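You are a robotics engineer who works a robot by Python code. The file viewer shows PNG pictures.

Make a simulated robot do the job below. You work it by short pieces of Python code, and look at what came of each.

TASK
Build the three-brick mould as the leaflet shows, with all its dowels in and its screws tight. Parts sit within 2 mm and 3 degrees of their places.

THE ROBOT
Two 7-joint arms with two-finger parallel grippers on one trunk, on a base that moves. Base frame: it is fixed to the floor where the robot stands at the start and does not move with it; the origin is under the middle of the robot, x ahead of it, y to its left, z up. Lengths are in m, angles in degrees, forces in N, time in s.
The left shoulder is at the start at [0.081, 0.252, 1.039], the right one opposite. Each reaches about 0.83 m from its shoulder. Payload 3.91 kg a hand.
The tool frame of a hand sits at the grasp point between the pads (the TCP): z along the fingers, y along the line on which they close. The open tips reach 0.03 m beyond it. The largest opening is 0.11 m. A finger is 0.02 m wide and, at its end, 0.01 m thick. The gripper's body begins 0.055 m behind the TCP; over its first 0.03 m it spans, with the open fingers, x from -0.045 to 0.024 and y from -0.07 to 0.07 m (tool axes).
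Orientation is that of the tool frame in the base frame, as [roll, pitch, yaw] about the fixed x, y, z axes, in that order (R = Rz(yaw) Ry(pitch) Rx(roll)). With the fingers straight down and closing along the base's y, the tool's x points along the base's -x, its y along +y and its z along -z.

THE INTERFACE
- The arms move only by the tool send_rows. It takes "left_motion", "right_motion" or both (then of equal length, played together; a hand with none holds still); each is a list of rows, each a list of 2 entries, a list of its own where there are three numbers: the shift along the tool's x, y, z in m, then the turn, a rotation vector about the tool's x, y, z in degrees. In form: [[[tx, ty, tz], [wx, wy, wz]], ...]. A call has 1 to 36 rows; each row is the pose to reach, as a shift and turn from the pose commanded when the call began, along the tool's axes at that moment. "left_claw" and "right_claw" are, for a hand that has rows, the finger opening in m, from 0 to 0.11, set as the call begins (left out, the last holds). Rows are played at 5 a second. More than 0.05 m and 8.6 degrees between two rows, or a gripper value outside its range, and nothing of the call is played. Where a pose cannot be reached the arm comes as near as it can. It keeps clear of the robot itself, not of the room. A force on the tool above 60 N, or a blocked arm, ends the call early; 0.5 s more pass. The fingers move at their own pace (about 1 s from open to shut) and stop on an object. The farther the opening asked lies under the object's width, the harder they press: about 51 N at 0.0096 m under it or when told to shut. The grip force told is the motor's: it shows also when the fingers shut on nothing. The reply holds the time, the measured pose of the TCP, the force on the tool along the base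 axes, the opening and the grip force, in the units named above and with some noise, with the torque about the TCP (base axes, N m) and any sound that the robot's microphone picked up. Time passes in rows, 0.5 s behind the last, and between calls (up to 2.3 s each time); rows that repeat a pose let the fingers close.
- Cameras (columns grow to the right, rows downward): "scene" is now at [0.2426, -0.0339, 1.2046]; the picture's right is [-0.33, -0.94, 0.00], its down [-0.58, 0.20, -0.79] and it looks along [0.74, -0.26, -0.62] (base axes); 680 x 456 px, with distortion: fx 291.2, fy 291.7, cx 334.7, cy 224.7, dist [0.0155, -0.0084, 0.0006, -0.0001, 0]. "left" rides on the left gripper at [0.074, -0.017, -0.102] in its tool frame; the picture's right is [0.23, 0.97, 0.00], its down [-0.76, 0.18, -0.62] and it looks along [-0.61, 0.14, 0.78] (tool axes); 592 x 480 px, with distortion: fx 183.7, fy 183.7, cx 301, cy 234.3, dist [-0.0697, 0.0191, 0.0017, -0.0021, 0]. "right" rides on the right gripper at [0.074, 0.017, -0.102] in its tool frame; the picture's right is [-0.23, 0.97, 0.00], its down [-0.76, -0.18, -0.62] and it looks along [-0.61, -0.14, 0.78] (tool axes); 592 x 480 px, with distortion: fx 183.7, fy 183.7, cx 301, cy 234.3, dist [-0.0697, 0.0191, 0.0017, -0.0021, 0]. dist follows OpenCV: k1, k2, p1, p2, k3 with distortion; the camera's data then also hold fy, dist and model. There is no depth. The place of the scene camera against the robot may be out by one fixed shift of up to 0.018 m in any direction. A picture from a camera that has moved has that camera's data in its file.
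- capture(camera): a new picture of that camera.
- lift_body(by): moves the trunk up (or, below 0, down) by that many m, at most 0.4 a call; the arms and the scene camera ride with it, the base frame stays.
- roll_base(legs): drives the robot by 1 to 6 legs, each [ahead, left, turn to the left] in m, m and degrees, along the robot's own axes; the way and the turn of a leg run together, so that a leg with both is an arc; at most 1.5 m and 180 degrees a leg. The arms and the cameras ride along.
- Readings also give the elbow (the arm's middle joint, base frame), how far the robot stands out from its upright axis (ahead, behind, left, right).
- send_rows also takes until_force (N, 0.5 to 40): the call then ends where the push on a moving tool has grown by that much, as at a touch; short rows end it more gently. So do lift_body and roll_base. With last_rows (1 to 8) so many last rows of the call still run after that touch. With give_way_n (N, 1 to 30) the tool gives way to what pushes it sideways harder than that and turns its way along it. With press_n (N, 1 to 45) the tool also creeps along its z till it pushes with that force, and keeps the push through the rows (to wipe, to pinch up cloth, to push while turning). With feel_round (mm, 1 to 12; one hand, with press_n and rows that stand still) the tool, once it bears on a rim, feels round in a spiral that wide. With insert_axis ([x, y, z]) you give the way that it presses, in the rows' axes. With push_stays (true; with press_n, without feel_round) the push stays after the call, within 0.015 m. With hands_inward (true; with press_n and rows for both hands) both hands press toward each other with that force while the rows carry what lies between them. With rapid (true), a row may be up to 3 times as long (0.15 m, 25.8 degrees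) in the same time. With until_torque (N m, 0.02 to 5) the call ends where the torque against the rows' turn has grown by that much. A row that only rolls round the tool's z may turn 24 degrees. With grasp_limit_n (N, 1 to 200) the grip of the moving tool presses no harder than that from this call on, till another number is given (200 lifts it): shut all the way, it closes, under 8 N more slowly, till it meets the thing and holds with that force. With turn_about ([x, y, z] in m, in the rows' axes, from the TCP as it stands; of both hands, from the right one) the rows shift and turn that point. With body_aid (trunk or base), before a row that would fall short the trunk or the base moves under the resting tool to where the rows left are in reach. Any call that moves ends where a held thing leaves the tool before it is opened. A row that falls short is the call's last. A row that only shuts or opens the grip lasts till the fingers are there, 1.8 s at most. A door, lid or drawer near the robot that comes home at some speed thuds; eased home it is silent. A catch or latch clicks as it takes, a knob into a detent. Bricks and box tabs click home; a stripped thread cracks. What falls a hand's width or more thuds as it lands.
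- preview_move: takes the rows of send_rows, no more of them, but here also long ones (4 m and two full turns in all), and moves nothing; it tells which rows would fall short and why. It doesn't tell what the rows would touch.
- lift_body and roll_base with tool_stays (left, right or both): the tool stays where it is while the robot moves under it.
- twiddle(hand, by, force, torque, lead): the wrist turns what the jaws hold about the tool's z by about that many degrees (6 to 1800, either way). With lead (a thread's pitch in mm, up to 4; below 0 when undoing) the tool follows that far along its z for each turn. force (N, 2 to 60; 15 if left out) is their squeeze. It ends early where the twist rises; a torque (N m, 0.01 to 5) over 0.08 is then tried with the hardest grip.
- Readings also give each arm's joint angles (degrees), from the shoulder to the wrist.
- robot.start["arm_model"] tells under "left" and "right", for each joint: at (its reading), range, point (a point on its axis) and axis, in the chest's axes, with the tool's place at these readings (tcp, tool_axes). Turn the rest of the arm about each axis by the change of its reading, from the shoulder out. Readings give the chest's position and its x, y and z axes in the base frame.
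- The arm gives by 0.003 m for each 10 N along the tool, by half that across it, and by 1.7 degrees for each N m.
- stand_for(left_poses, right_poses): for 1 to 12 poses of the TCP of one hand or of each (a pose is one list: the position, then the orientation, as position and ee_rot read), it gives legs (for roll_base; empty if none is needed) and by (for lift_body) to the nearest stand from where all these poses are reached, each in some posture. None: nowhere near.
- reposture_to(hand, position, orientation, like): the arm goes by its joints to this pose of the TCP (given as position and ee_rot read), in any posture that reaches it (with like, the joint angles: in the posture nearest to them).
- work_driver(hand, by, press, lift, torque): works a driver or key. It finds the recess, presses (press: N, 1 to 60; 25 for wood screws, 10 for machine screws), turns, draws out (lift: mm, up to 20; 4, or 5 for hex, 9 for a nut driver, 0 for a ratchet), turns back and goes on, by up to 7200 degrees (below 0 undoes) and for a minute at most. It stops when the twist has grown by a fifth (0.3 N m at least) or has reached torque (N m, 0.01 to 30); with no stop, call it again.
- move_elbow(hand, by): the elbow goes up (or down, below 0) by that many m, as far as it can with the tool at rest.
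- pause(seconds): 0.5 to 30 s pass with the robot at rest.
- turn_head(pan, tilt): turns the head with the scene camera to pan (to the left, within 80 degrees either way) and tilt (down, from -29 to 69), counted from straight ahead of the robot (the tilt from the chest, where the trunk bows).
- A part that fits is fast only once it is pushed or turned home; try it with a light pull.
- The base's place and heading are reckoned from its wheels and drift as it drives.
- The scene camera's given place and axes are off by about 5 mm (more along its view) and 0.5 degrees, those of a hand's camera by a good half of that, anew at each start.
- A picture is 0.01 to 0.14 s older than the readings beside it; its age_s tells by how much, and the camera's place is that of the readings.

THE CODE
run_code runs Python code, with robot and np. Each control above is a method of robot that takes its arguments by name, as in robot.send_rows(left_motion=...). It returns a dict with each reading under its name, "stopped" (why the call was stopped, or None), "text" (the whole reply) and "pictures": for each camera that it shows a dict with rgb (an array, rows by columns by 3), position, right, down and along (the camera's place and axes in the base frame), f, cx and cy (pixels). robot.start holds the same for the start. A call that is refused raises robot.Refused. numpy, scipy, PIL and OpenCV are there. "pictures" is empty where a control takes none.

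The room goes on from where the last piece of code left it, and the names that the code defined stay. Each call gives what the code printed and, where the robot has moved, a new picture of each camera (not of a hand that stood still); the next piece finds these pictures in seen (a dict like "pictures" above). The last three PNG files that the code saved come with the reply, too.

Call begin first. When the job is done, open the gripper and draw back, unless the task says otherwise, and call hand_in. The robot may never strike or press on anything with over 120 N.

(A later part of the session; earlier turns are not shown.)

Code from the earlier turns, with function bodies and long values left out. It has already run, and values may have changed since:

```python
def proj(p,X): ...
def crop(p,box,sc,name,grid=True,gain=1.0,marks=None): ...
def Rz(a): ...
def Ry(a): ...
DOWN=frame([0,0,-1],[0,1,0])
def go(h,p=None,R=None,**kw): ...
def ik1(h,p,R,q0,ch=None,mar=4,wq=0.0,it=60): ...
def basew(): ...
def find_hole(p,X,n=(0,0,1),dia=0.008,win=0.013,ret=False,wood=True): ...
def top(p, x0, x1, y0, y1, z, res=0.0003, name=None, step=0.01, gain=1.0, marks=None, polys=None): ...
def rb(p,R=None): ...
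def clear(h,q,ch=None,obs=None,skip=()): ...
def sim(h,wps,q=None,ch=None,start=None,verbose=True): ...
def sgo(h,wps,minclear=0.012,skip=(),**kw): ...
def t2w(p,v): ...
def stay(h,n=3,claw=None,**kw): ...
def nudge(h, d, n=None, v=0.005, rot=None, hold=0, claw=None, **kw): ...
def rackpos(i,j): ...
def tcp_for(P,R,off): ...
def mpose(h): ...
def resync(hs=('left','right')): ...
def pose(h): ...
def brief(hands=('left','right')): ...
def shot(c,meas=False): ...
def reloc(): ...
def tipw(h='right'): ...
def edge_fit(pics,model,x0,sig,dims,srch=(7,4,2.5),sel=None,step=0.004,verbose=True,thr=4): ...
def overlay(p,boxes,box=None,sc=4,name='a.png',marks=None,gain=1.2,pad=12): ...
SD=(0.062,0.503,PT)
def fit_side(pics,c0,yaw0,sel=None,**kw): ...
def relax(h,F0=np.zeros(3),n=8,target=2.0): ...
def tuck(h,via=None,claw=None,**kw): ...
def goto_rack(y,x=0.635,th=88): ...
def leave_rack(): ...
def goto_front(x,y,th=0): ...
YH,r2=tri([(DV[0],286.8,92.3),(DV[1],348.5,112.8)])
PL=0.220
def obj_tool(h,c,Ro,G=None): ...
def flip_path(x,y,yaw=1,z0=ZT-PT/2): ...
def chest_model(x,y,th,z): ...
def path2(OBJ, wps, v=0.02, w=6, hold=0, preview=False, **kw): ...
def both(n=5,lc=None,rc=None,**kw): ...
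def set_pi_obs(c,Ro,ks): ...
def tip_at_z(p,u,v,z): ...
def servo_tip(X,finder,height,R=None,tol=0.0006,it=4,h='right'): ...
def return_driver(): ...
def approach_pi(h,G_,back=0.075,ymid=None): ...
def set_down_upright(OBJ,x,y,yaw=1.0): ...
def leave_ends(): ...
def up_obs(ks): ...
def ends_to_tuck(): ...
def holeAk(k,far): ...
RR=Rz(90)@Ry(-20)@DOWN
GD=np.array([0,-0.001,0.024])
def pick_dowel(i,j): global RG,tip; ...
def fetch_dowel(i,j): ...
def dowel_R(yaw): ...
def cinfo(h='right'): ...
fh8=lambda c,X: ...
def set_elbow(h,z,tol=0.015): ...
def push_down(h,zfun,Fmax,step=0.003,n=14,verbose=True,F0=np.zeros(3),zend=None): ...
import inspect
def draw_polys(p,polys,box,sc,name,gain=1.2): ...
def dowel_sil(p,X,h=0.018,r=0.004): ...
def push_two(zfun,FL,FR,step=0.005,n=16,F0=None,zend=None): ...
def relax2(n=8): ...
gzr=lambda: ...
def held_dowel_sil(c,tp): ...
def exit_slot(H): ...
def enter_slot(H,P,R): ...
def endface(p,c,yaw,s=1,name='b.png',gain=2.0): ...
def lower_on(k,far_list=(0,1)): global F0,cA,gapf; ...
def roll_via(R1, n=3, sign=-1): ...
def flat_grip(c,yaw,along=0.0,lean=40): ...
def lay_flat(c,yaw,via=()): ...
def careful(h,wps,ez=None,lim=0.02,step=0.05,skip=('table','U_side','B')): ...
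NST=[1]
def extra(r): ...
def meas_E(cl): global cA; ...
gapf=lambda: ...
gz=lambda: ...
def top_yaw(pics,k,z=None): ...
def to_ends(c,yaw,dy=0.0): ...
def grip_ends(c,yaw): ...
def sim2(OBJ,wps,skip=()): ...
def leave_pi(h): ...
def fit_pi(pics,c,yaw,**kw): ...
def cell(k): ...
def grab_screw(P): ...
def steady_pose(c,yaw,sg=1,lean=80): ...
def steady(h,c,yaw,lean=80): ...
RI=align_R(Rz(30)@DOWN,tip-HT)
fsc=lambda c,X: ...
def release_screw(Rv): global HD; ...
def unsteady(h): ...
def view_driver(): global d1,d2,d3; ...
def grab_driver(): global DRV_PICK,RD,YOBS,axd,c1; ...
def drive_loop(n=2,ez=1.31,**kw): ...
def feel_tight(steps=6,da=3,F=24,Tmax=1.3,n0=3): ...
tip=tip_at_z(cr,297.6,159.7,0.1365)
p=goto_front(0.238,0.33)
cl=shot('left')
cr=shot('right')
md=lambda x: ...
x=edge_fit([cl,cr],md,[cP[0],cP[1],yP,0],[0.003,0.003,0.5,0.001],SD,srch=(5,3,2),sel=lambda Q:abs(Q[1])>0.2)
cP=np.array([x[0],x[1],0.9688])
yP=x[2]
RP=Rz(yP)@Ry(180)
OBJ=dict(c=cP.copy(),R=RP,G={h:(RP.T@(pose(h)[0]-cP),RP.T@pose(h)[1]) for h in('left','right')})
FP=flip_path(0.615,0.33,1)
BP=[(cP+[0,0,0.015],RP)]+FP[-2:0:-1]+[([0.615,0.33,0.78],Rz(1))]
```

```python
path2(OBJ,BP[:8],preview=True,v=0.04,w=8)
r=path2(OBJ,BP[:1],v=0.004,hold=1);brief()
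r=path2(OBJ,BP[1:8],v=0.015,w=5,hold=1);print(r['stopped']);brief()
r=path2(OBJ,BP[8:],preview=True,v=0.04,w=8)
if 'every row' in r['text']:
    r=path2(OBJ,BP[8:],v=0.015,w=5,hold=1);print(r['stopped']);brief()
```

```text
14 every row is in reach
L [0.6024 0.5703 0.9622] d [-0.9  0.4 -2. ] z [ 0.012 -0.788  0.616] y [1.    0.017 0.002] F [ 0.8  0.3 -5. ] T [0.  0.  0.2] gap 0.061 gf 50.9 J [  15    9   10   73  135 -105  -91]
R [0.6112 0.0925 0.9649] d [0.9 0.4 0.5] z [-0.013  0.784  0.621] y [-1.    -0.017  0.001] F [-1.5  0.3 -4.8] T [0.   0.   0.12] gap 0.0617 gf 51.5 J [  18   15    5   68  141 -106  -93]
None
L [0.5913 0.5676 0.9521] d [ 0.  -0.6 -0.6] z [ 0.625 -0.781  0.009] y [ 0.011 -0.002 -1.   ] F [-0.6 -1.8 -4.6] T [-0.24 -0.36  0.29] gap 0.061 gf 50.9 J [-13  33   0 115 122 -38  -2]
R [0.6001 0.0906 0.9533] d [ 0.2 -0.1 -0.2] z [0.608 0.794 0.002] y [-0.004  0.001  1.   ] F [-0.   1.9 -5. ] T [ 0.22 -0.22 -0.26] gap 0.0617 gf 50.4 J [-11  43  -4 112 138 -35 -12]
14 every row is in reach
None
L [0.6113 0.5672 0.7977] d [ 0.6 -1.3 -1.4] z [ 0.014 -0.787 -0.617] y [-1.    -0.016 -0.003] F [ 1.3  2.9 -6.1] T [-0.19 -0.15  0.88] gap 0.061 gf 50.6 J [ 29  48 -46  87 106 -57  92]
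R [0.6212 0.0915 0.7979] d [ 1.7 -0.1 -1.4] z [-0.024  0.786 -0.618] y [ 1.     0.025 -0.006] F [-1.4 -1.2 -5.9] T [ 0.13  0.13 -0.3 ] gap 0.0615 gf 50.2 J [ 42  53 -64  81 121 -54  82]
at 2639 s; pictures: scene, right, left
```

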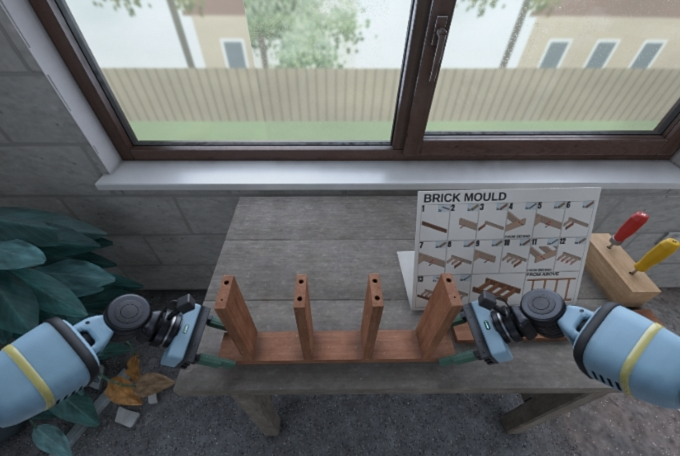

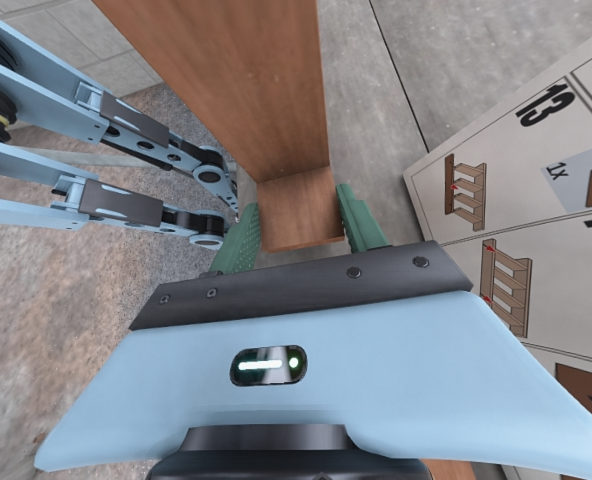

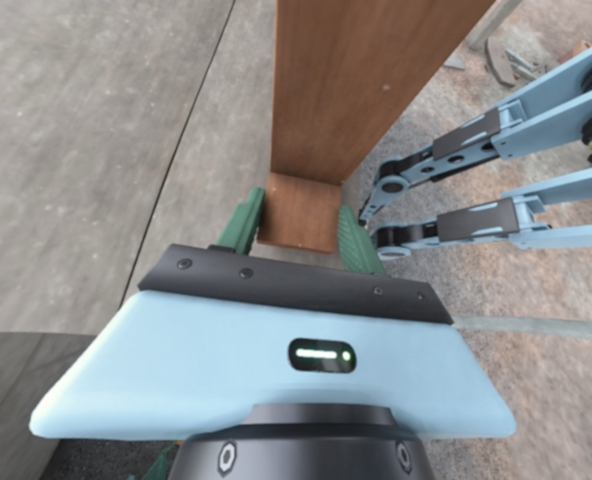

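```python
set_down_upright(OBJ,0.615,0.33,1.0)
cl,cr=leave_ends()
cA,yA=fit_side([cl,cr],[0.615,0.33],181,srch=(5,3,2),sel=lambda P:abs(P[1])>0.2);up_obs([0,1,2,3])
ends_to_tuck();set_elbow('left',1.12);set_elbow('right',1.12)
p=reloc();cA,yA=fit_side([p],cA,yA,srch=(4,2.5,1.5));up_obs([0,1,2,3])
def topk(k,far): return holeAk(k,far)+[0,0,PL]
crop(p,(190,260,480,330),3,'a.png',marks=proj(p,[topk(k,f) for k in range(4) for f in(0,1)]),gain=1.3)
```

```text
L [0.6111 0.5682 0.7684] d [ 0.  -0.1  0. ] z [ 0.009 -0.787 -0.617] y [-1.    -0.011 -0.001] F [ 0.2 -0.6 -2.7] T [-0.09 -0.03  0.84] gap 0.0613 gf 50.8 J [ 28  45 -46  81 106 -57  87]
R [0.6199 0.0916 0.7672] d [ 0.1 -0.2  0. ] z [-0.021  0.787 -0.617] y [ 1.     0.021 -0.008] F [-1.7  2.3 -3.5] T [ 0.05  0.16 -0.35] gap 0.0615 gf 51.5 J [ 40  50 -64  75 121 -54  78]
edge fit [  0.6156   0.3283 181.0194] n 127 med 0.22
reloc shift [-0.2 -0.4] rot 0.01 inl 12 / 12 med 0.27
edge fit [  0.6159   0.3285 181.2584] n 334 med 0.10
at 2659 s; pictures: scene, right, left, a.png
```

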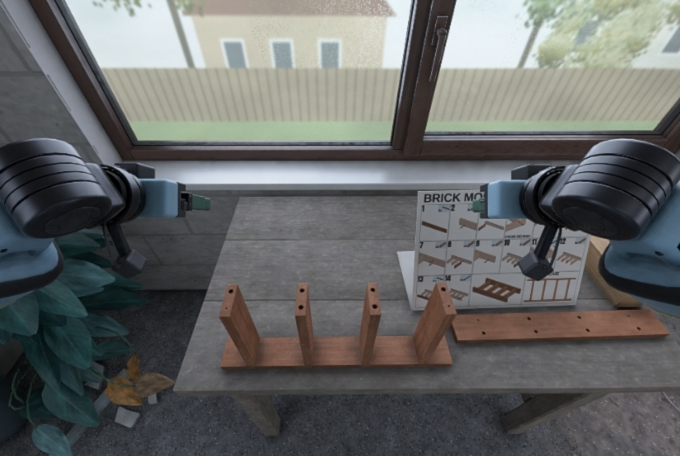

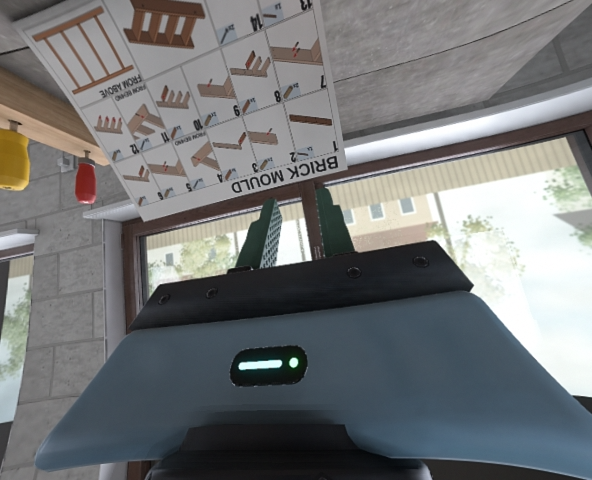

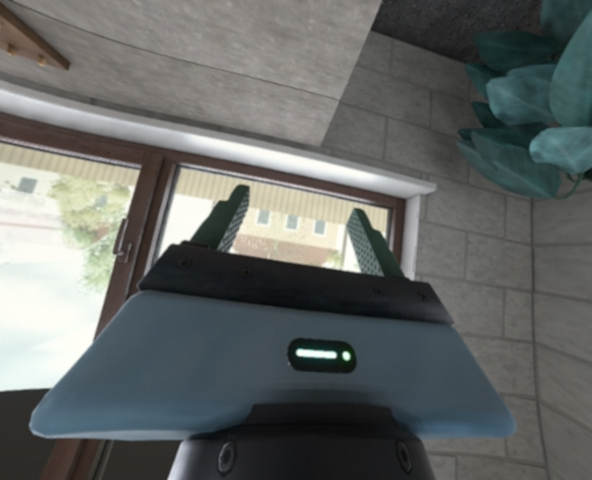

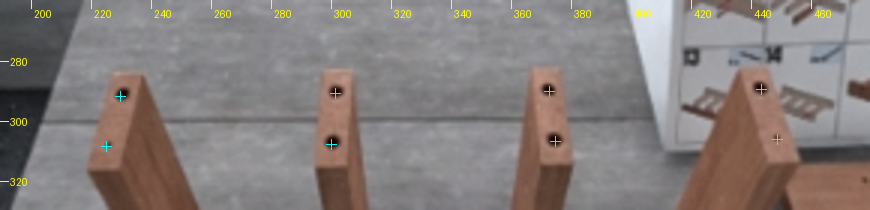

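```python
def check_tip(name='b.png'):
    # refine the dowel tip along the view from the silhouette's end
    global tip
    c1=shot('right');pl=held_dowel_sil(c1,tip);draw_polys(c1,[pl],(280,175,315,225),10,name,gain=1.4);return c1
fetch_dowel(3,0);c1=check_tip()
```

```text
reloc shift [-6.3  4.5] rot 0.84 inl 27 / 27 med 0.18
  >> stops so far: 2 | stopped in leg 1: the robot was blocked (the scanner: something stands in the base's way); the commanded pose is now the measured one
Traceback (most recent call last):
  File "code223", line 6, in <module>
    fetch_dowel(3,0);c1=check_tip()
    ~~~~~~~~~~~^^^^^
  File "code113", line 34, in fetch_dowel
    goto_rack(min(-0.65,rackpos(i,j)[1]-0.56));pick_dowel(i,j)
    ~~~~~~~~~^^^^^^^^^^^^^^^^^^^^^^^^^^^^^^^^^
  File "code71", line 15, in goto_rack
    drive_to(x,y,th);p=reloc();print('at',basew());return p
    ~~~~~~~~^^^^^^^^
  File "code71", line 20, in drive_to
    if r['stopped']: raise RuntimeError('drive stopped: %s'%r['stopped'])
                     ^^^^^^^^^^^^^^^^^^^^^^^^^^^^^^^^^^^^^^^^^^^^^^^^^^^^
RuntimeError: drive stopped: stopped in leg 1: the robot was blocked (the scanner: something stands in the base's way); the commanded pose is now the measured one
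at 2677 s; pictures: scene, right, left
```

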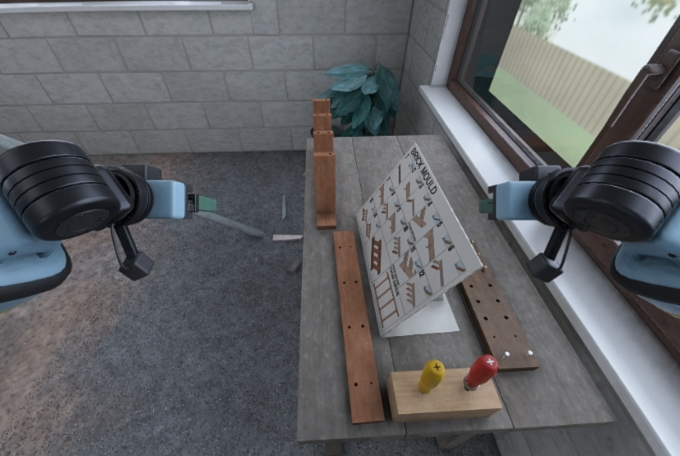

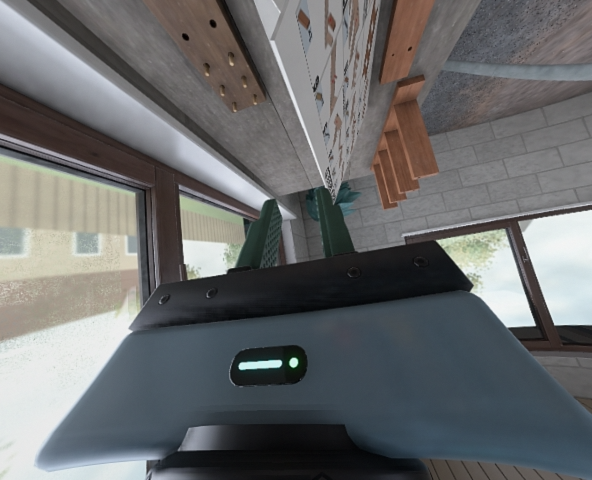

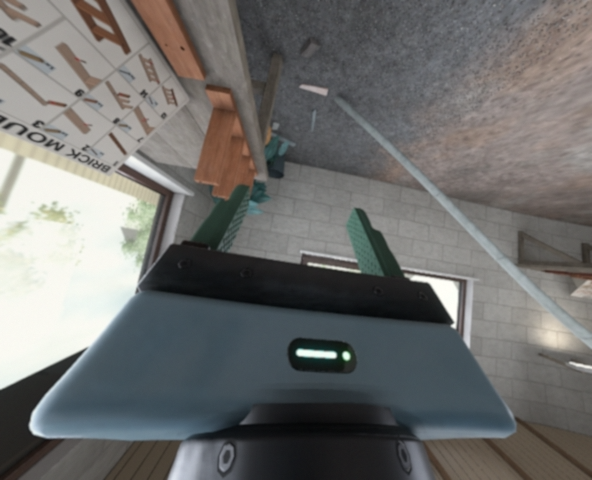

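```python
NST[0]=2;resync();p=reloc();b=basew();print(b)
top(p,0.45,1.25,-0.6,-0.35,0.02,res=0.001,name='a.png',step=0.05,gain=1.6)
qs=np.array([60,25,-55,50,50,-65,10.])
for bb in((b[0],b[1],b[2]),(0.66,-0.70,90),(0.68,-0.70,92)):
  ch=chest_model(*bb,1.25);print(bb)
  for i,j in((3,0),(3,1),(4,0),(4,1),(5,0),(5,1)):
    for lean in(20,30):
        R=Rz(90)@Ry(-lean)@DOWN;q,e=ik1('right',tcp_for(rackpos(i,j)+[0,0,0.013],R,GD),R,qs,ch,mar=1,it=60);print('  ',i,j,lean,'%.4f'%e,np.round(q).astype(int),clear('right',q,ch,skip=('table',)),end='')
    print()
print(np.round(RR,2),GD)
```

```text
reloc shift [-1.4  0.4] rot 0.15 inl 25 / 26 med 0.29
[ 0.6203 -0.6945 87.6534]
(np.float64(0.6202536245910223), np.float64(-0.6945222666002422), np.float64(87.65340596221415))
   3 0 20 0.0000 [ 54  35 -52  63  48 -60  18] (0.021, 'strut', 'body')   3 0 30 0.0000 [ 48  39 -51  71  41 -50  25] (0.021, 'strut', 'body')
   3 1 20 0.0000 [ 55  37 -50  57  53 -58  10] (0.072, 'strut', 'body')   3 1 30 0.0000 [ 49  42 -49  66  48 -47  16] (0.072, 'strut', 'body')
   4 0 20 0.0000 [ 61  26 -52  44  50 -57   9] (0.02, 'strut', 'body')   4 0 30 0.0000 [ 55  32 -51  56  45 -48  17] (0.02, 'strut', 'body')
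   4 1 20 0.0001 [ 64  27 -50  34  55 -54  -2] (0.066, 'leaf', 'fore')   4 1 30 0.0000 [ 56  33 -49  49  52 -45   6] (0.071, 'strut', 'body')
   5 0 20 0.0209 [ 75  10 -67   3  74 -46 -12] (-0.001, 'leaf', 'fore')   5 0 30 0.0000 [ 64  21 -50  31  51 -43   2] (0.02, 'strut', 'body')
   5 1 20 0.0352 [ 74  14 -65   3  76 -46 -18] (0.024, 'leaf', 'fore')   5 1 30 0.0022 [ 70  17 -45  11  61 -38 -19] (0.036, 'leaf', 'fore')
(0.66, -0.7, 90)
   3 0 20 0.0000 [ 53  36 -53  67  45 -62  25] (0.021, 'strut', 'body')   3 0 30 0.0001 [ 47  39 -52  75  37 -52  32] (0.021, 'strut', 'body')
   3 1 20 0.0000 [ 53  39 -51  63  50 -59  18] (0.072, 'strut', 'body')   3 1 30 0.0001 [ 47  42 -50  71  43 -49  25] (0.072, 'strut', 'body')
   4 0 20 0.0001 [ 60  28 -52  50  48 -59  16] (0.02, 'strut', 'body')   4 0 30 0.0000 [ 54  32 -52  60  41 -50  25] (0.02, 'strut', 'body')
   4 1 20 0.0000 [ 60  30 -51  44  52 -56   8] (0.071, 'strut', 'body')   4 1 30 0.0000 [ 54  35 -50  56  47 -47  16] (0.071, 'strut', 'body')
   5 0 20 0.0023 [ 72  11 -50  11  54 -48  -4] (0.018, 'leaf', 'fore')   5 0 30 0.0000 [ 61  23 -52  40  45 -45  13] (0.02, 'strut', 'body')
   5 1 20 0.0190 [ 75  13 -65   3  75 -46 -14] (0.039, 'leaf', 'fore')   5 1 30 0.0000 [ 63  24 -49  32  52 -43   2] (0.07, 'leaf', 'fore')
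(0.68, -0.7, 92)
   3 0 20 0.0000 [ 51  37 -53  71  44 -63  29] (0.021, 'strut', 'body')   3 0 30 0.0000 [ 46  40 -52  78  35 -54  37] (0.021, 'strut', 'body')
   3 1 20 0.0000 [ 51  41 -51  68  48 -60  22] (0.072, 'strut', 'body')   3 1 30 0.0000 [ 45  44 -50  75  40 -50  30] (0.06, 'wall', 'up')
   4 0 20 0.0001 [ 58  30 -53  55  46 -60  21] (0.02, 'strut', 'body')   4 0 30 0.0000 [ 52  34 -53  65  38 -51  30] (0.02, 'strut', 'body')
   4 1 20 0.0000 [ 58  33 -51  51  50 -58  14] (0.071, 'strut', 'body')   4 1 30 0.0000 [ 52  37 -51  61  44 -48  22] (0.071, 'strut', 'body')
   5 0 20 0.0000 [ 67  18 -51  28  50 -54   8] (0.02, 'strut', 'body')   5 0 30 0.0000 [ 59  26 -52  46  42 -47  19] (0.02, 'strut', 'body')
   5 1 20 0.0003 [ 72  16 -48  11  56 -49  -8] (0.057, 'leaf', 'fore')   5 1 30 0.0001 [ 60  28 -50  41  48 -45  10] (0.07, 'strut', 'body')
[[-0.   -1.    0.  ]
 [-0.94  0.    0.34]
 [-0.34  0.   -0.94]] [ 0.    -0.001  0.024]
at 2677 s; pictures: a.png
```

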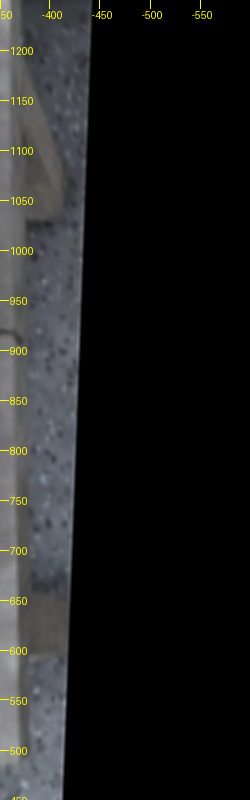

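```python
def fetch_dowel(i,j):
    global RR
    RR=Rz(90)@Ry(-30 if i==5 else -20)@DOWN
    goto_rack(min(-0.708,rackpos(i,j)[1]-0.56),x=0.645 if i>=4 else 0.635,th=90 if i>=4 else 88);pick_dowel(i,j)
pick_dowel(3,0);c1=check_tip()
```

```text
rack off [[0.6, 0.6], [0.6, 0.4], [0.9, 0.9], [0.9, 0.9]]
rack off [[0.3, -0.2], [0.0, -0.4]]
gap 0.006 F [ 0.3 -0.3  0.2] tip [ 0.0075 -0.001   0.0443]
at 2687 s; pictures: scene, right, a.png, b.png
```

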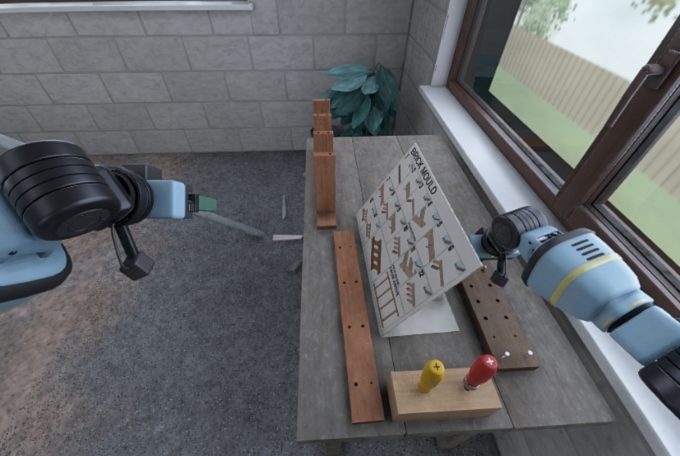

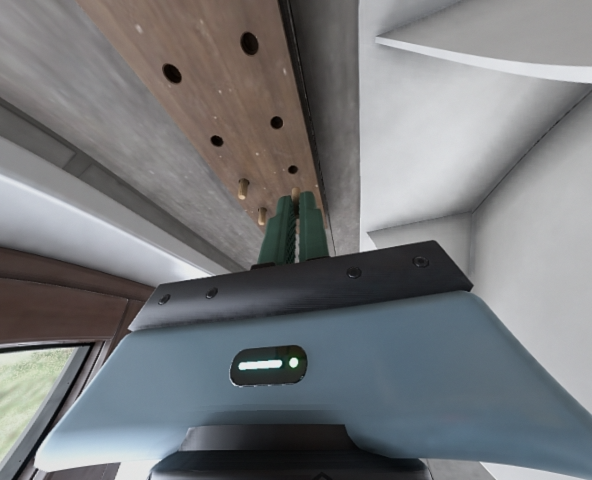

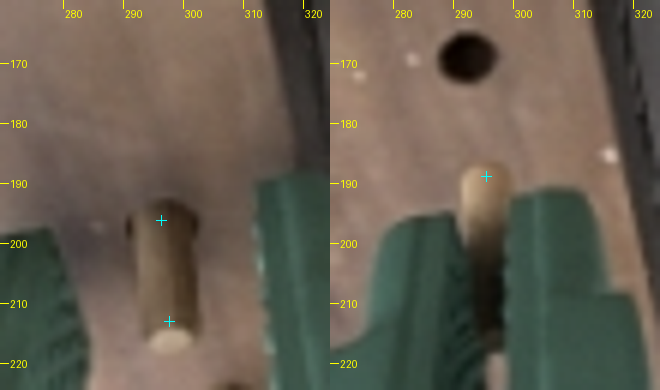

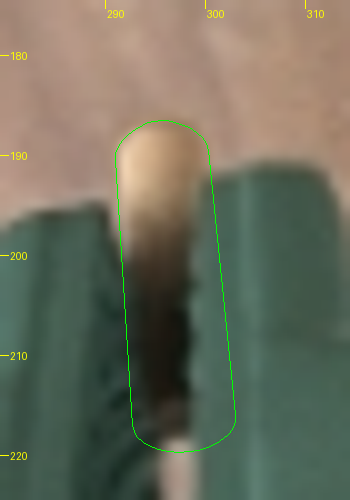

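```python
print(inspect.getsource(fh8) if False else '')
fht=lambda c,X:find_hole(c,X,dia=0.008,win=0.0105,wood=False)
def over_top(k,far):
    global cA,yA,RI
    leave_rack();H=topk(k,far);p=goto_front(0.225,min(0.395,H[1]+0.10))
    cA,yA=fit_side([p],cA,yA,srch=(5,3,2));up_obs([0,1,2,3]);H=topk(k,far)
    RI=dowel_R(90+yA-180)
    b=basew();sgo('right',[([0.68,min(H[1]-0.08,b[1]-0.12),1.14],Rz(45)@Ry(-30)@DOWN)]);set_elbow('right',1.22)
    sgo('right',[(tcp_for(H+[0,-0.02,0.07],RI,tip),RI),(tcp_for(H+[0,0,0.025],RI,tip),RI)],hold=1);cinfo()
    cr=shot('right');f=fht(cr,H)
    if f is None:raise RuntimeError('hole not seen')
    print('hole off',np.round((f['P']-H)*1000,1),round(f['d']*1000,1));return f['P']
X=over_top(3,True)
X,c=servo_tip(X,fht,0.011,R=RI,tol=0.0006);crop(c,(270,160,325,215),9,'a.png',marks=proj(c,[X,t2w(c,tip)]))
```

```text
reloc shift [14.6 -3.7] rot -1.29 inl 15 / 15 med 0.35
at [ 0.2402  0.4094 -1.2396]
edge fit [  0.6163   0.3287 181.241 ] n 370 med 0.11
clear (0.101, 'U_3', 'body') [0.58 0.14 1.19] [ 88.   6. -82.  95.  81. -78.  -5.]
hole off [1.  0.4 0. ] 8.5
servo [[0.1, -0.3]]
at 2713 s; pictures: scene, right, left, a.png
```

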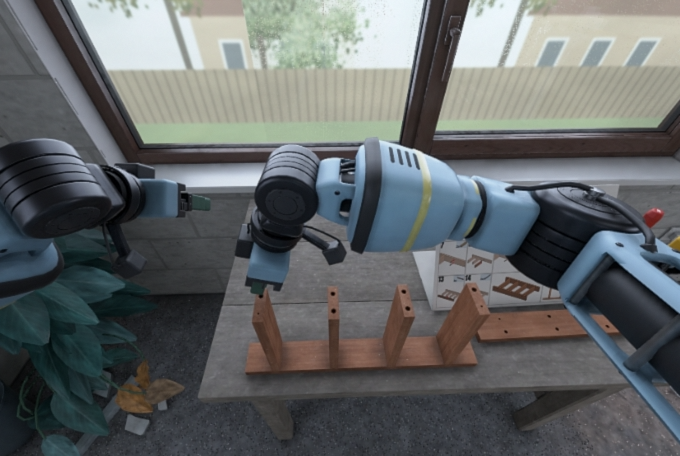

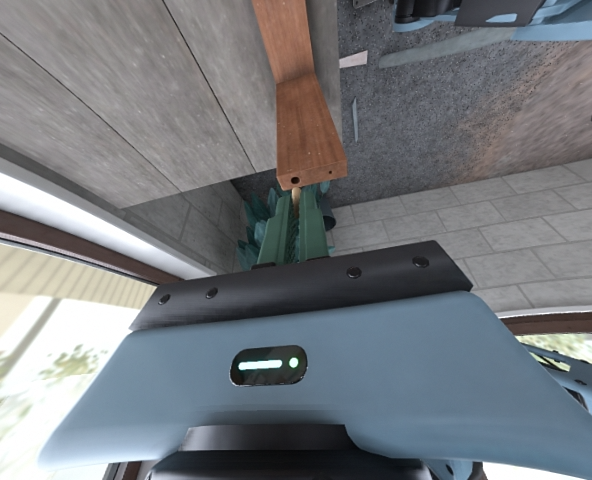

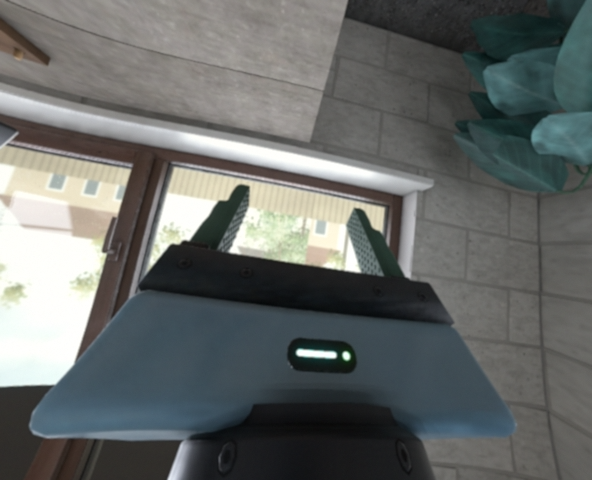

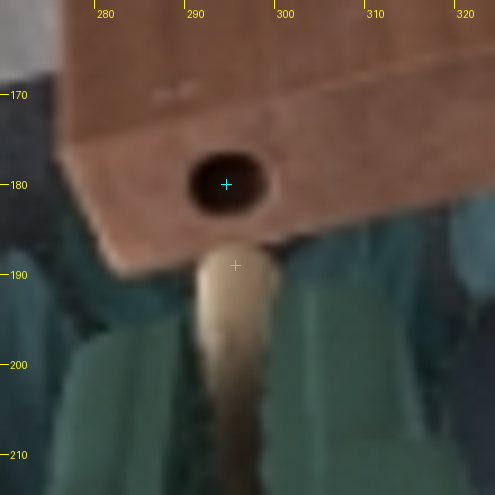

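```python
def insert_top(X):
    dep=lambda:(tipw()-X)[2];P0=pose('right')[0].copy()
    for off in([0,0,0],[0,-0.0012,0],[0,0.0012,0],[0.0012,0,0],[-0.0012,0,0],[0,-0.0024,0],[0,0.0024,0]):
        if any(off):
            nudge('right',[0,0,0.005],n=2);go('right',P0+off-[0,0,0.006],RI,hold=2)
        nudge('right',[0,0,-0.020 if not any(off) else -0.014],n=18,until_force=4);d0=dep();print('stop %.1f'%(d0*1000),end='; ')
        if d0<-0.0026:break
    else: raise RuntimeError('dowel not in')
    push_down('right',dep,18,step=0.003,zend=-0.008);relax('right',target=1.0)
    stay('right',4,claw=0.018);nudge('right',[0,0,0.026],v=0.008)
def seat_top(X,F=46):
    R=Rz(90+yA-180)@DOWN;T=np.array([0,-0.001,0.03]);hz=lambda:(mpose('right')[0]+mpose('right')[1]@T)[2]-X[2]
    go('right',tcp_for(X+[0,0,0.034],R,T),R,claw=0.0,hold=4)
    nudge('right',[0,0,-0.026],n=16,until_force=4);print('touch %.1f'%(hz()*1000))
    push_down('right',hz,F,step=0.005,n=18);relax('right');print('rest %.1f'%(hz()*1000));nudge('right',[0,0,0.03],v=0.01,claw=0.04,hold=2)
    cr=shot('right');draw_polys(cr,[dowel_sil(cr,X,0.012)],(265,155,335,215),7,'a.png')
insert_top(X);seat_top(X)
```

```text
stop -3.7; -3.7@5N -4.5@8N -7.4@11N -8.1@14N lat [ 1. -1.]
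touch 23.1
22.9@12N 19.6@19N 17.5@24N 15.5@29N 13.2@34N 9.8@40N 9.6@42N 9.4@44N lat [-2. -3.]
rest 10.3
at 2742 s; pictures: scene, right, a.png
```

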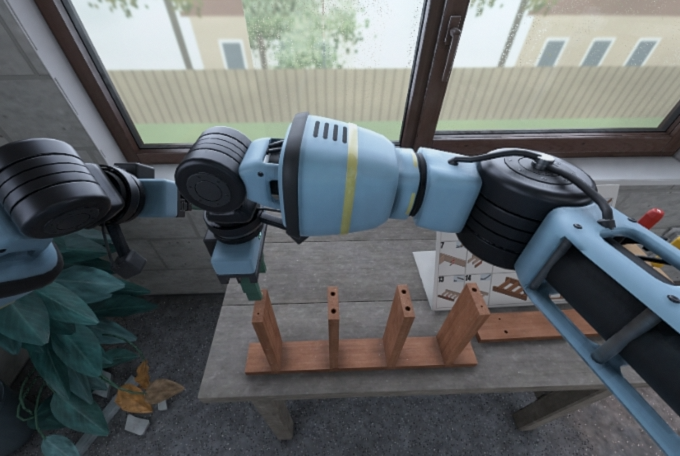

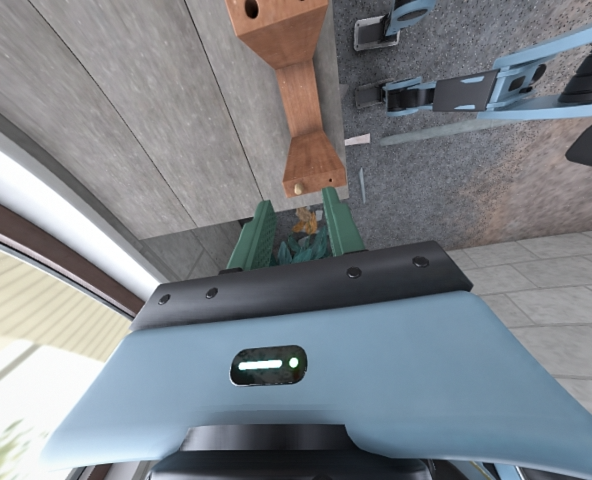

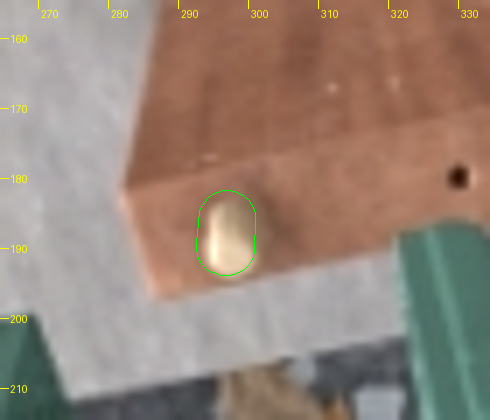

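```python
def leave_top():
    p=pose('right')[0];b=basew()
    tuck('right',via=[(p+[0.01,-0.02,0.06],Rz(80)@Ry(-10)@DOWN),([0.70,min(p[1]-0.08,b[1]-0.15),1.15],Rz(35)@Ry(-35)@DOWN)],claw=0.03);set_elbow('right',1.12)
def top_dowel(i,j,k,far):
    global X
    fetch_dowel(i,j);check_tip()
    X=over_top(k,far);X,c=servo_tip(X,fht,0.011,R=RI,tol=0.0006)
    insert_top(X);seat_top(X,47);leave_top()
leave_top()
top_dowel(3,1,2,True)
```

```text
(resync right 4.8 mm)
reloc shift [0.8 9.3] rot 0.36 inl 27 / 27 med 0.20
reloc shift [-1.   0.5] rot 0.15 inl 26 / 26 med 0.21
at [ 0.6277 -0.7057 87.6708]
rack off [[-0.0, -0.4], [0.6, -0.2], [0.2, -0.2], [0.7, -0.3]]
rack off [[0.4, -0.0], [0.6, -0.1], [0.3, 0.5]]
gap 0.0061 F [-1.1  0.1  1. ] tip [ 0.0072 -0.001   0.0443]
reloc shift [12.4  0.8] rot -1.17 inl 14 / 15 med 0.28
at [ 0.2469  0.3986 -1.4952]
edge fit [  0.6164   0.3289 181.2509] n 363 med 0.10
clear (0.102, 'U_2', 'body') [0.56 0.02 1.18] [ 86.  25. -78. 110.  84. -80. -10.]
hole off [1.2 1.  0. ] 8.6
servo [[0.0, 1.0], [-0.0, -0.0]]
stop -4.6; -4.9@3N -5.1@7N -7.9@10N -12.4@6N lat [-1. -0.]
touch 26.2
25.4@8N 22.6@12N 19.9@18N 16.9@26N 16.1@30N 12.2@34N 10.5@38N 9.5@44N 9.5@45N lat [-2. -5.]
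rest 9.0
at 2839 s; pictures: scene, right, left, b.png, a.png
```

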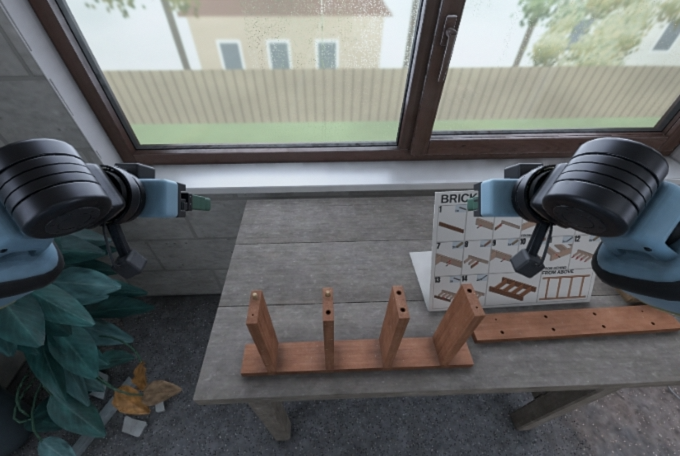

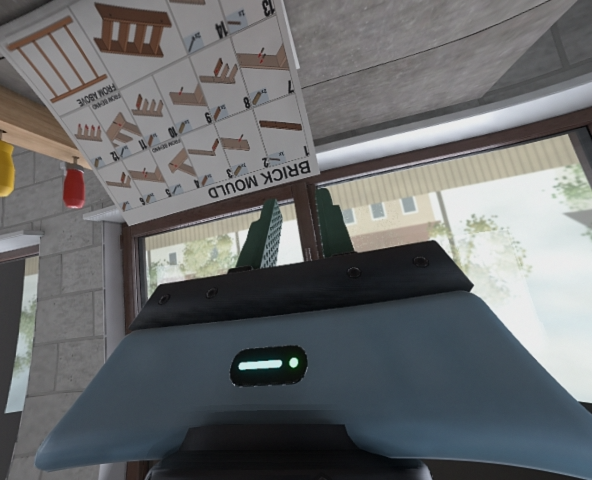

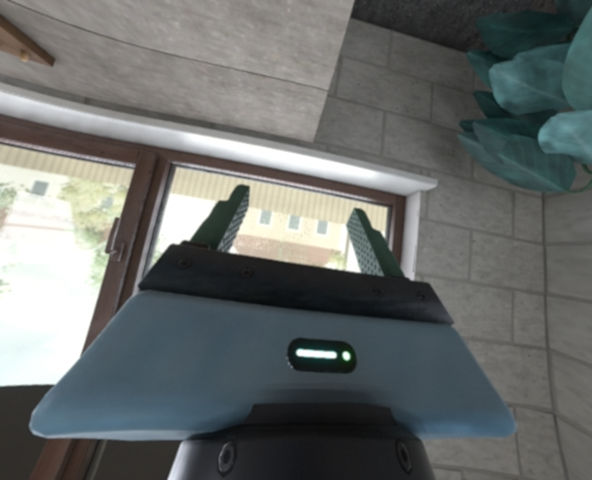

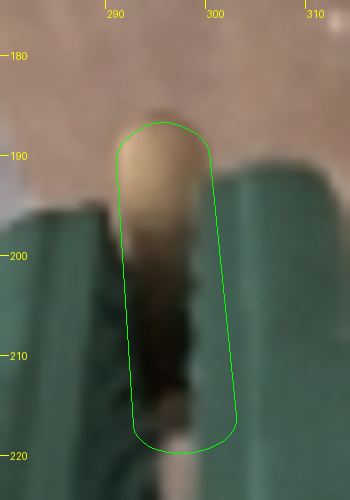

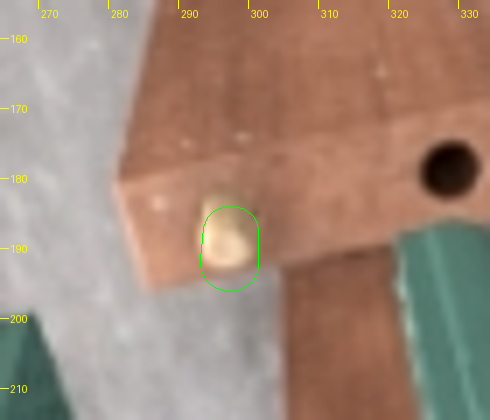

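```python
top_dowel(4,0,2,False)
```

```text
reloc shift [3.5 0.7] rot 0.73 inl 27 / 27 med 0.16
reloc shift [-1.7  1.4] rot 0.15 inl 27 / 27 med 0.21
at [ 0.6504 -0.7027 89.6858]
rack off [[0.8, 0.3], [0.8, 0.2], [1.0, 0.8], [1.0, 0.6]]
rack off [[0.7, 0.9], [0.9, 0.7]]
gap 0.0062 F [-0.   0.4  0.8] tip [ 0.0073 -0.001   0.0443]
reloc shift [16.   4.9] rot -1.04 inl 15 / 15 med 0.23
reloc shift [-0.3  0.1] rot 0.01 inl 15 / 15 med 0.25
at [0.223  0.3979 0.1556]
edge fit [  0.6168   0.329  181.0181] n 370 med 0.11
clear (0.1, 'U_2', 'body') [0.54 0.02 1.18] [ 85.  27. -78. 113.  82. -80.  -7.]
hole off [0.7 0.6 0. ] 8.7
servo [[-1.2, -0.3], [-0.1, -0.3]]
stop -3.9; -5.1@4N -7.2@4N -9.2@9N lat [-0.  1.]
touch 22.7
22.2@11N 20.2@15N 18.8@22N 15.7@26N 13.5@33N 11.0@39N 10.0@40N 9.6@50N lat [-6.  0.]
rest 10.6
at 2923 s; pictures: scene, right, left, b.png, a.png
```

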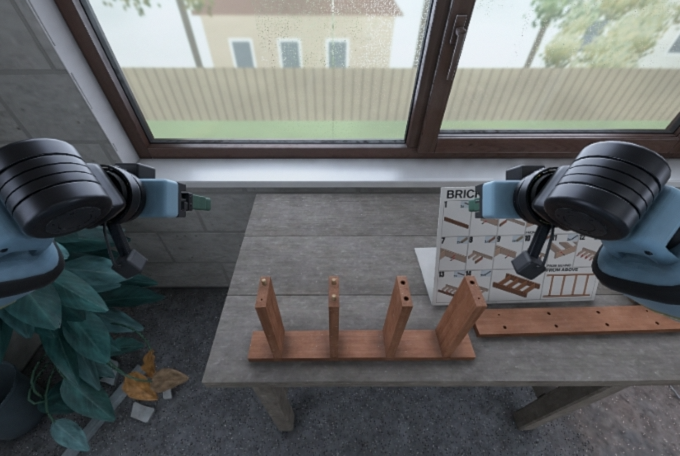

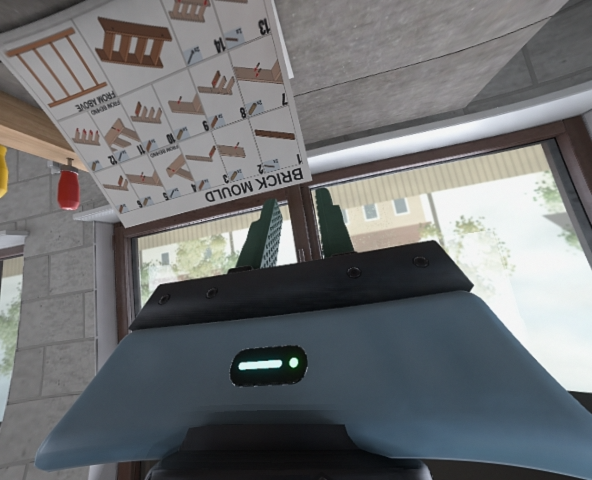

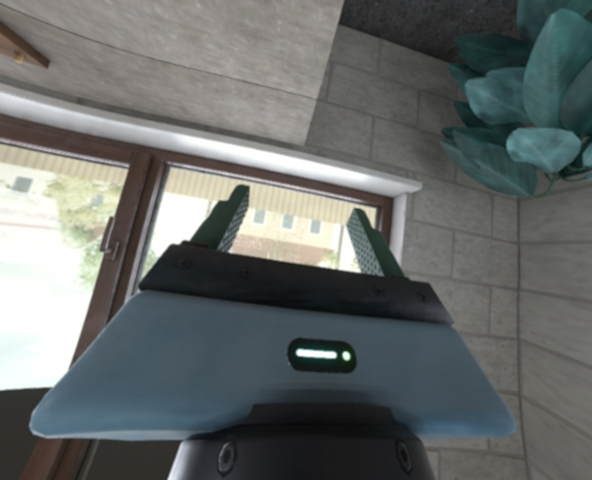

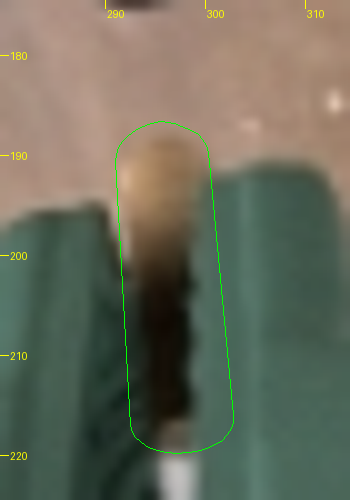

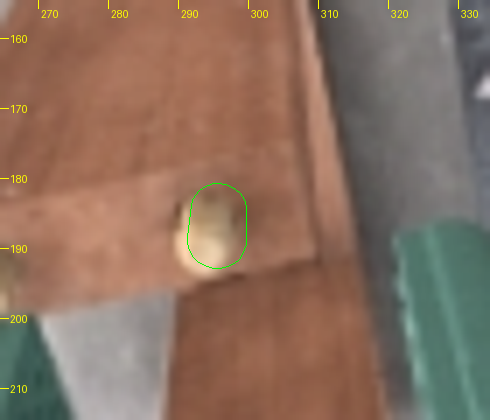

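```python
top_dowel(4,1,1,True)
```

```text
reloc shift [0.1 5.8] rot 0.32 inl 26 / 26 med 0.18
reloc shift [-0.7  1. ] rot 0.12 inl 27 / 27 med 0.24
at [ 0.6366 -0.7046 89.7026]
rack off [[0.4, -0.9], [0.7, -0.5], [0.6, -0.7], [1.0, -0.4]]
rack off [[-0.1, -0.8], [-0.2, -0.9], [0.1, -0.6]]
gap 0.006 F [-0.8 -0.7 -0.2] tip [ 0.0074 -0.001   0.0443]
reloc shift [11.2 -6.6] rot -0.90 inl 14 / 14 med 0.24
at [ 0.2341  0.3603 -0.6001]
edge fit [  0.6163   0.3286 181.0651] n 370 med 0.08
clear (0.104, 'U_1', 'body') [ 0.5  -0.08  1.18] [ 83.  40. -74. 113.  87. -81. -20.]
hole off [0.  0.8 0. ] 8.6
servo [[1.0, 1.2], [-0.1, -0.1]]
stop -5.1; -5.5@4N -7.3@7N -9.0@8N lat [-0. -0.]
touch 22.8
22.4@12N 20.0@18N 18.4@20N 15.8@27N 13.3@32N 12.0@37N 8.7@43N 8.5@45N lat [-1.  0.]
rest 9.5
at 3009 s; pictures: scene, right, left, b.png, a.png
```

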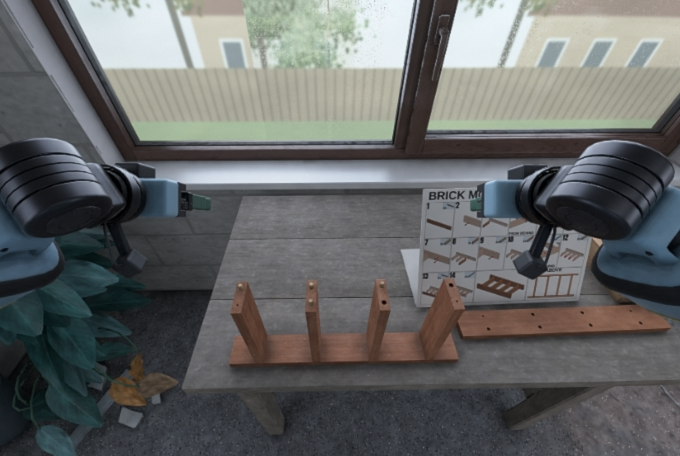

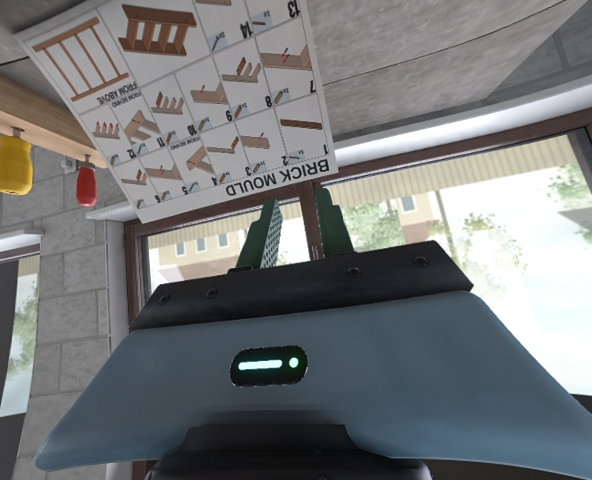

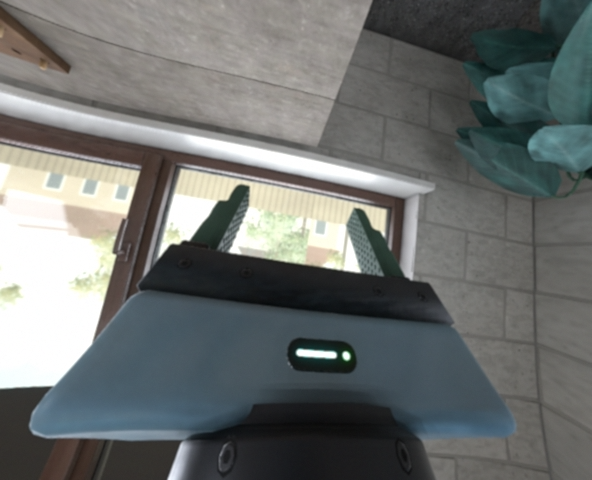

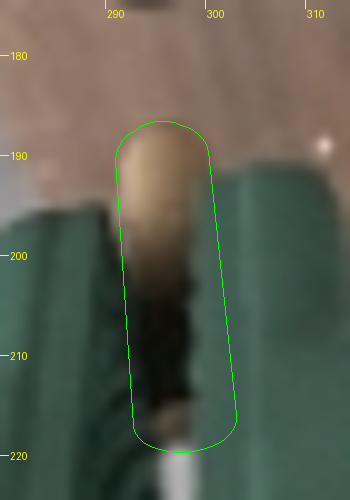

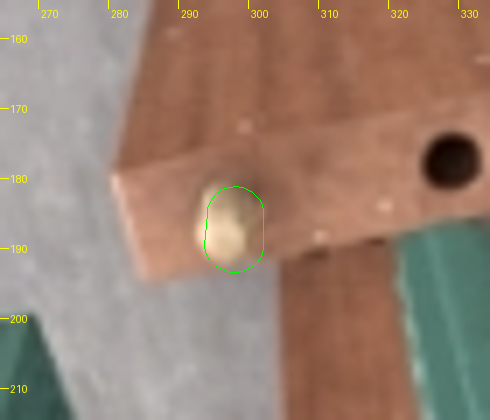

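```python
RR=Rz(90)@Ry(-30)@DOWN
goto_rack(-0.707,x=0.655,th=92);cinfo()
for j in(0,1):
    D=rackpos(5,j);b=basew();P=tcp_for(D+[0,0,0.06],RR,GD)
    sim('right',[([0.97,b[1]+0.54,1.11],Rz(90)@Ry(-30)@DOWN),([P[0]+0.01,P[1],1.0],RR),(P,RR),(tcp_for(D+[0,0,0.013],RR,GD),RR)])
```

```text
reloc shift [-0.2  3.4] rot 0.42 inl 27 / 27 med 0.17
reloc shift [-2.1  1.7] rot 0.20 inl 26 / 26 med 0.23
at [ 0.655  -0.7056 92.3153]
clear (0.059, 'wall', 'up') [ 1.14 -0.5   1.11] [ 55.  50. -38. 130.  37. -93.  53.]
sim right err 0.0001 margin 19 clear (0.02, 'strut', 'body') q [ 59.  23. -44.  37.  43. -45.   9.]
sim right err 0.0001 margin 19 clear (0.056, 'wall', 'up') q [ 62.  24. -41.  27.  49. -42.  -4.]
at 3025 s; pictures: scene, right, left
```

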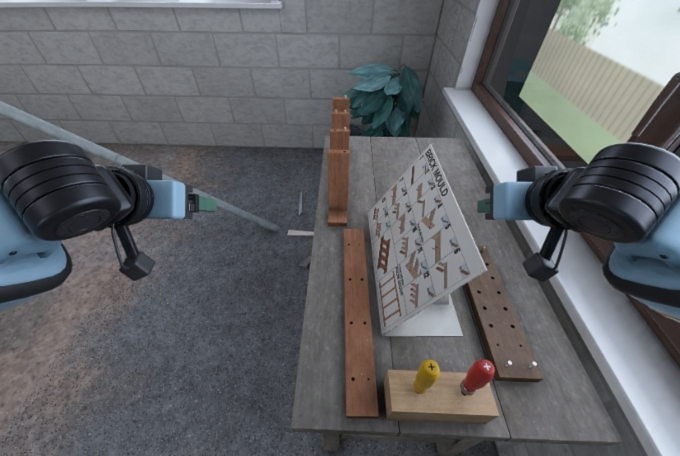

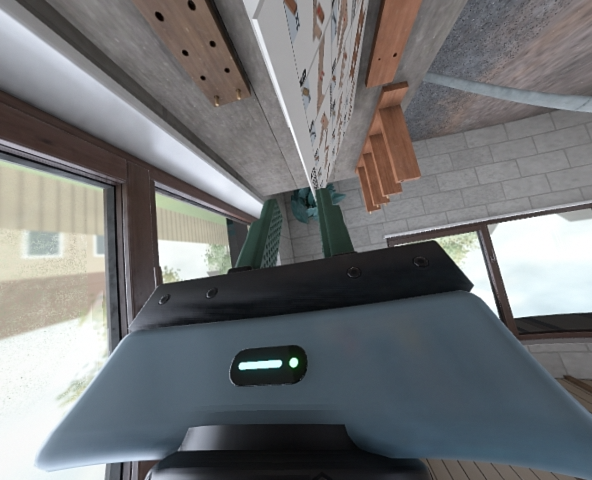

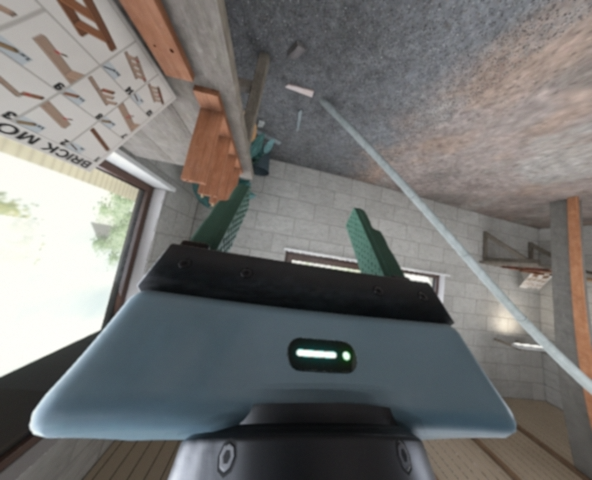

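```python
pick_dowel(5,0);cinfo();c1=check_tip()
```

```text
rack off [[2.0, 0.9], [1.4, 0.6]]
rack off [[2.4, 2.9], [3.1, 2.8]]
gap 0.0062 F [-0.   0.7  0.3] tip [ 0.0107 -0.001   0.0427]
clear (0.026, 'strut', 'body') [ 1.02 -0.43  1.07] [ 59.  26. -43.  45.  42. -51.  12.]
at 3035 s; pictures: scene, right, a.png, b.png
```

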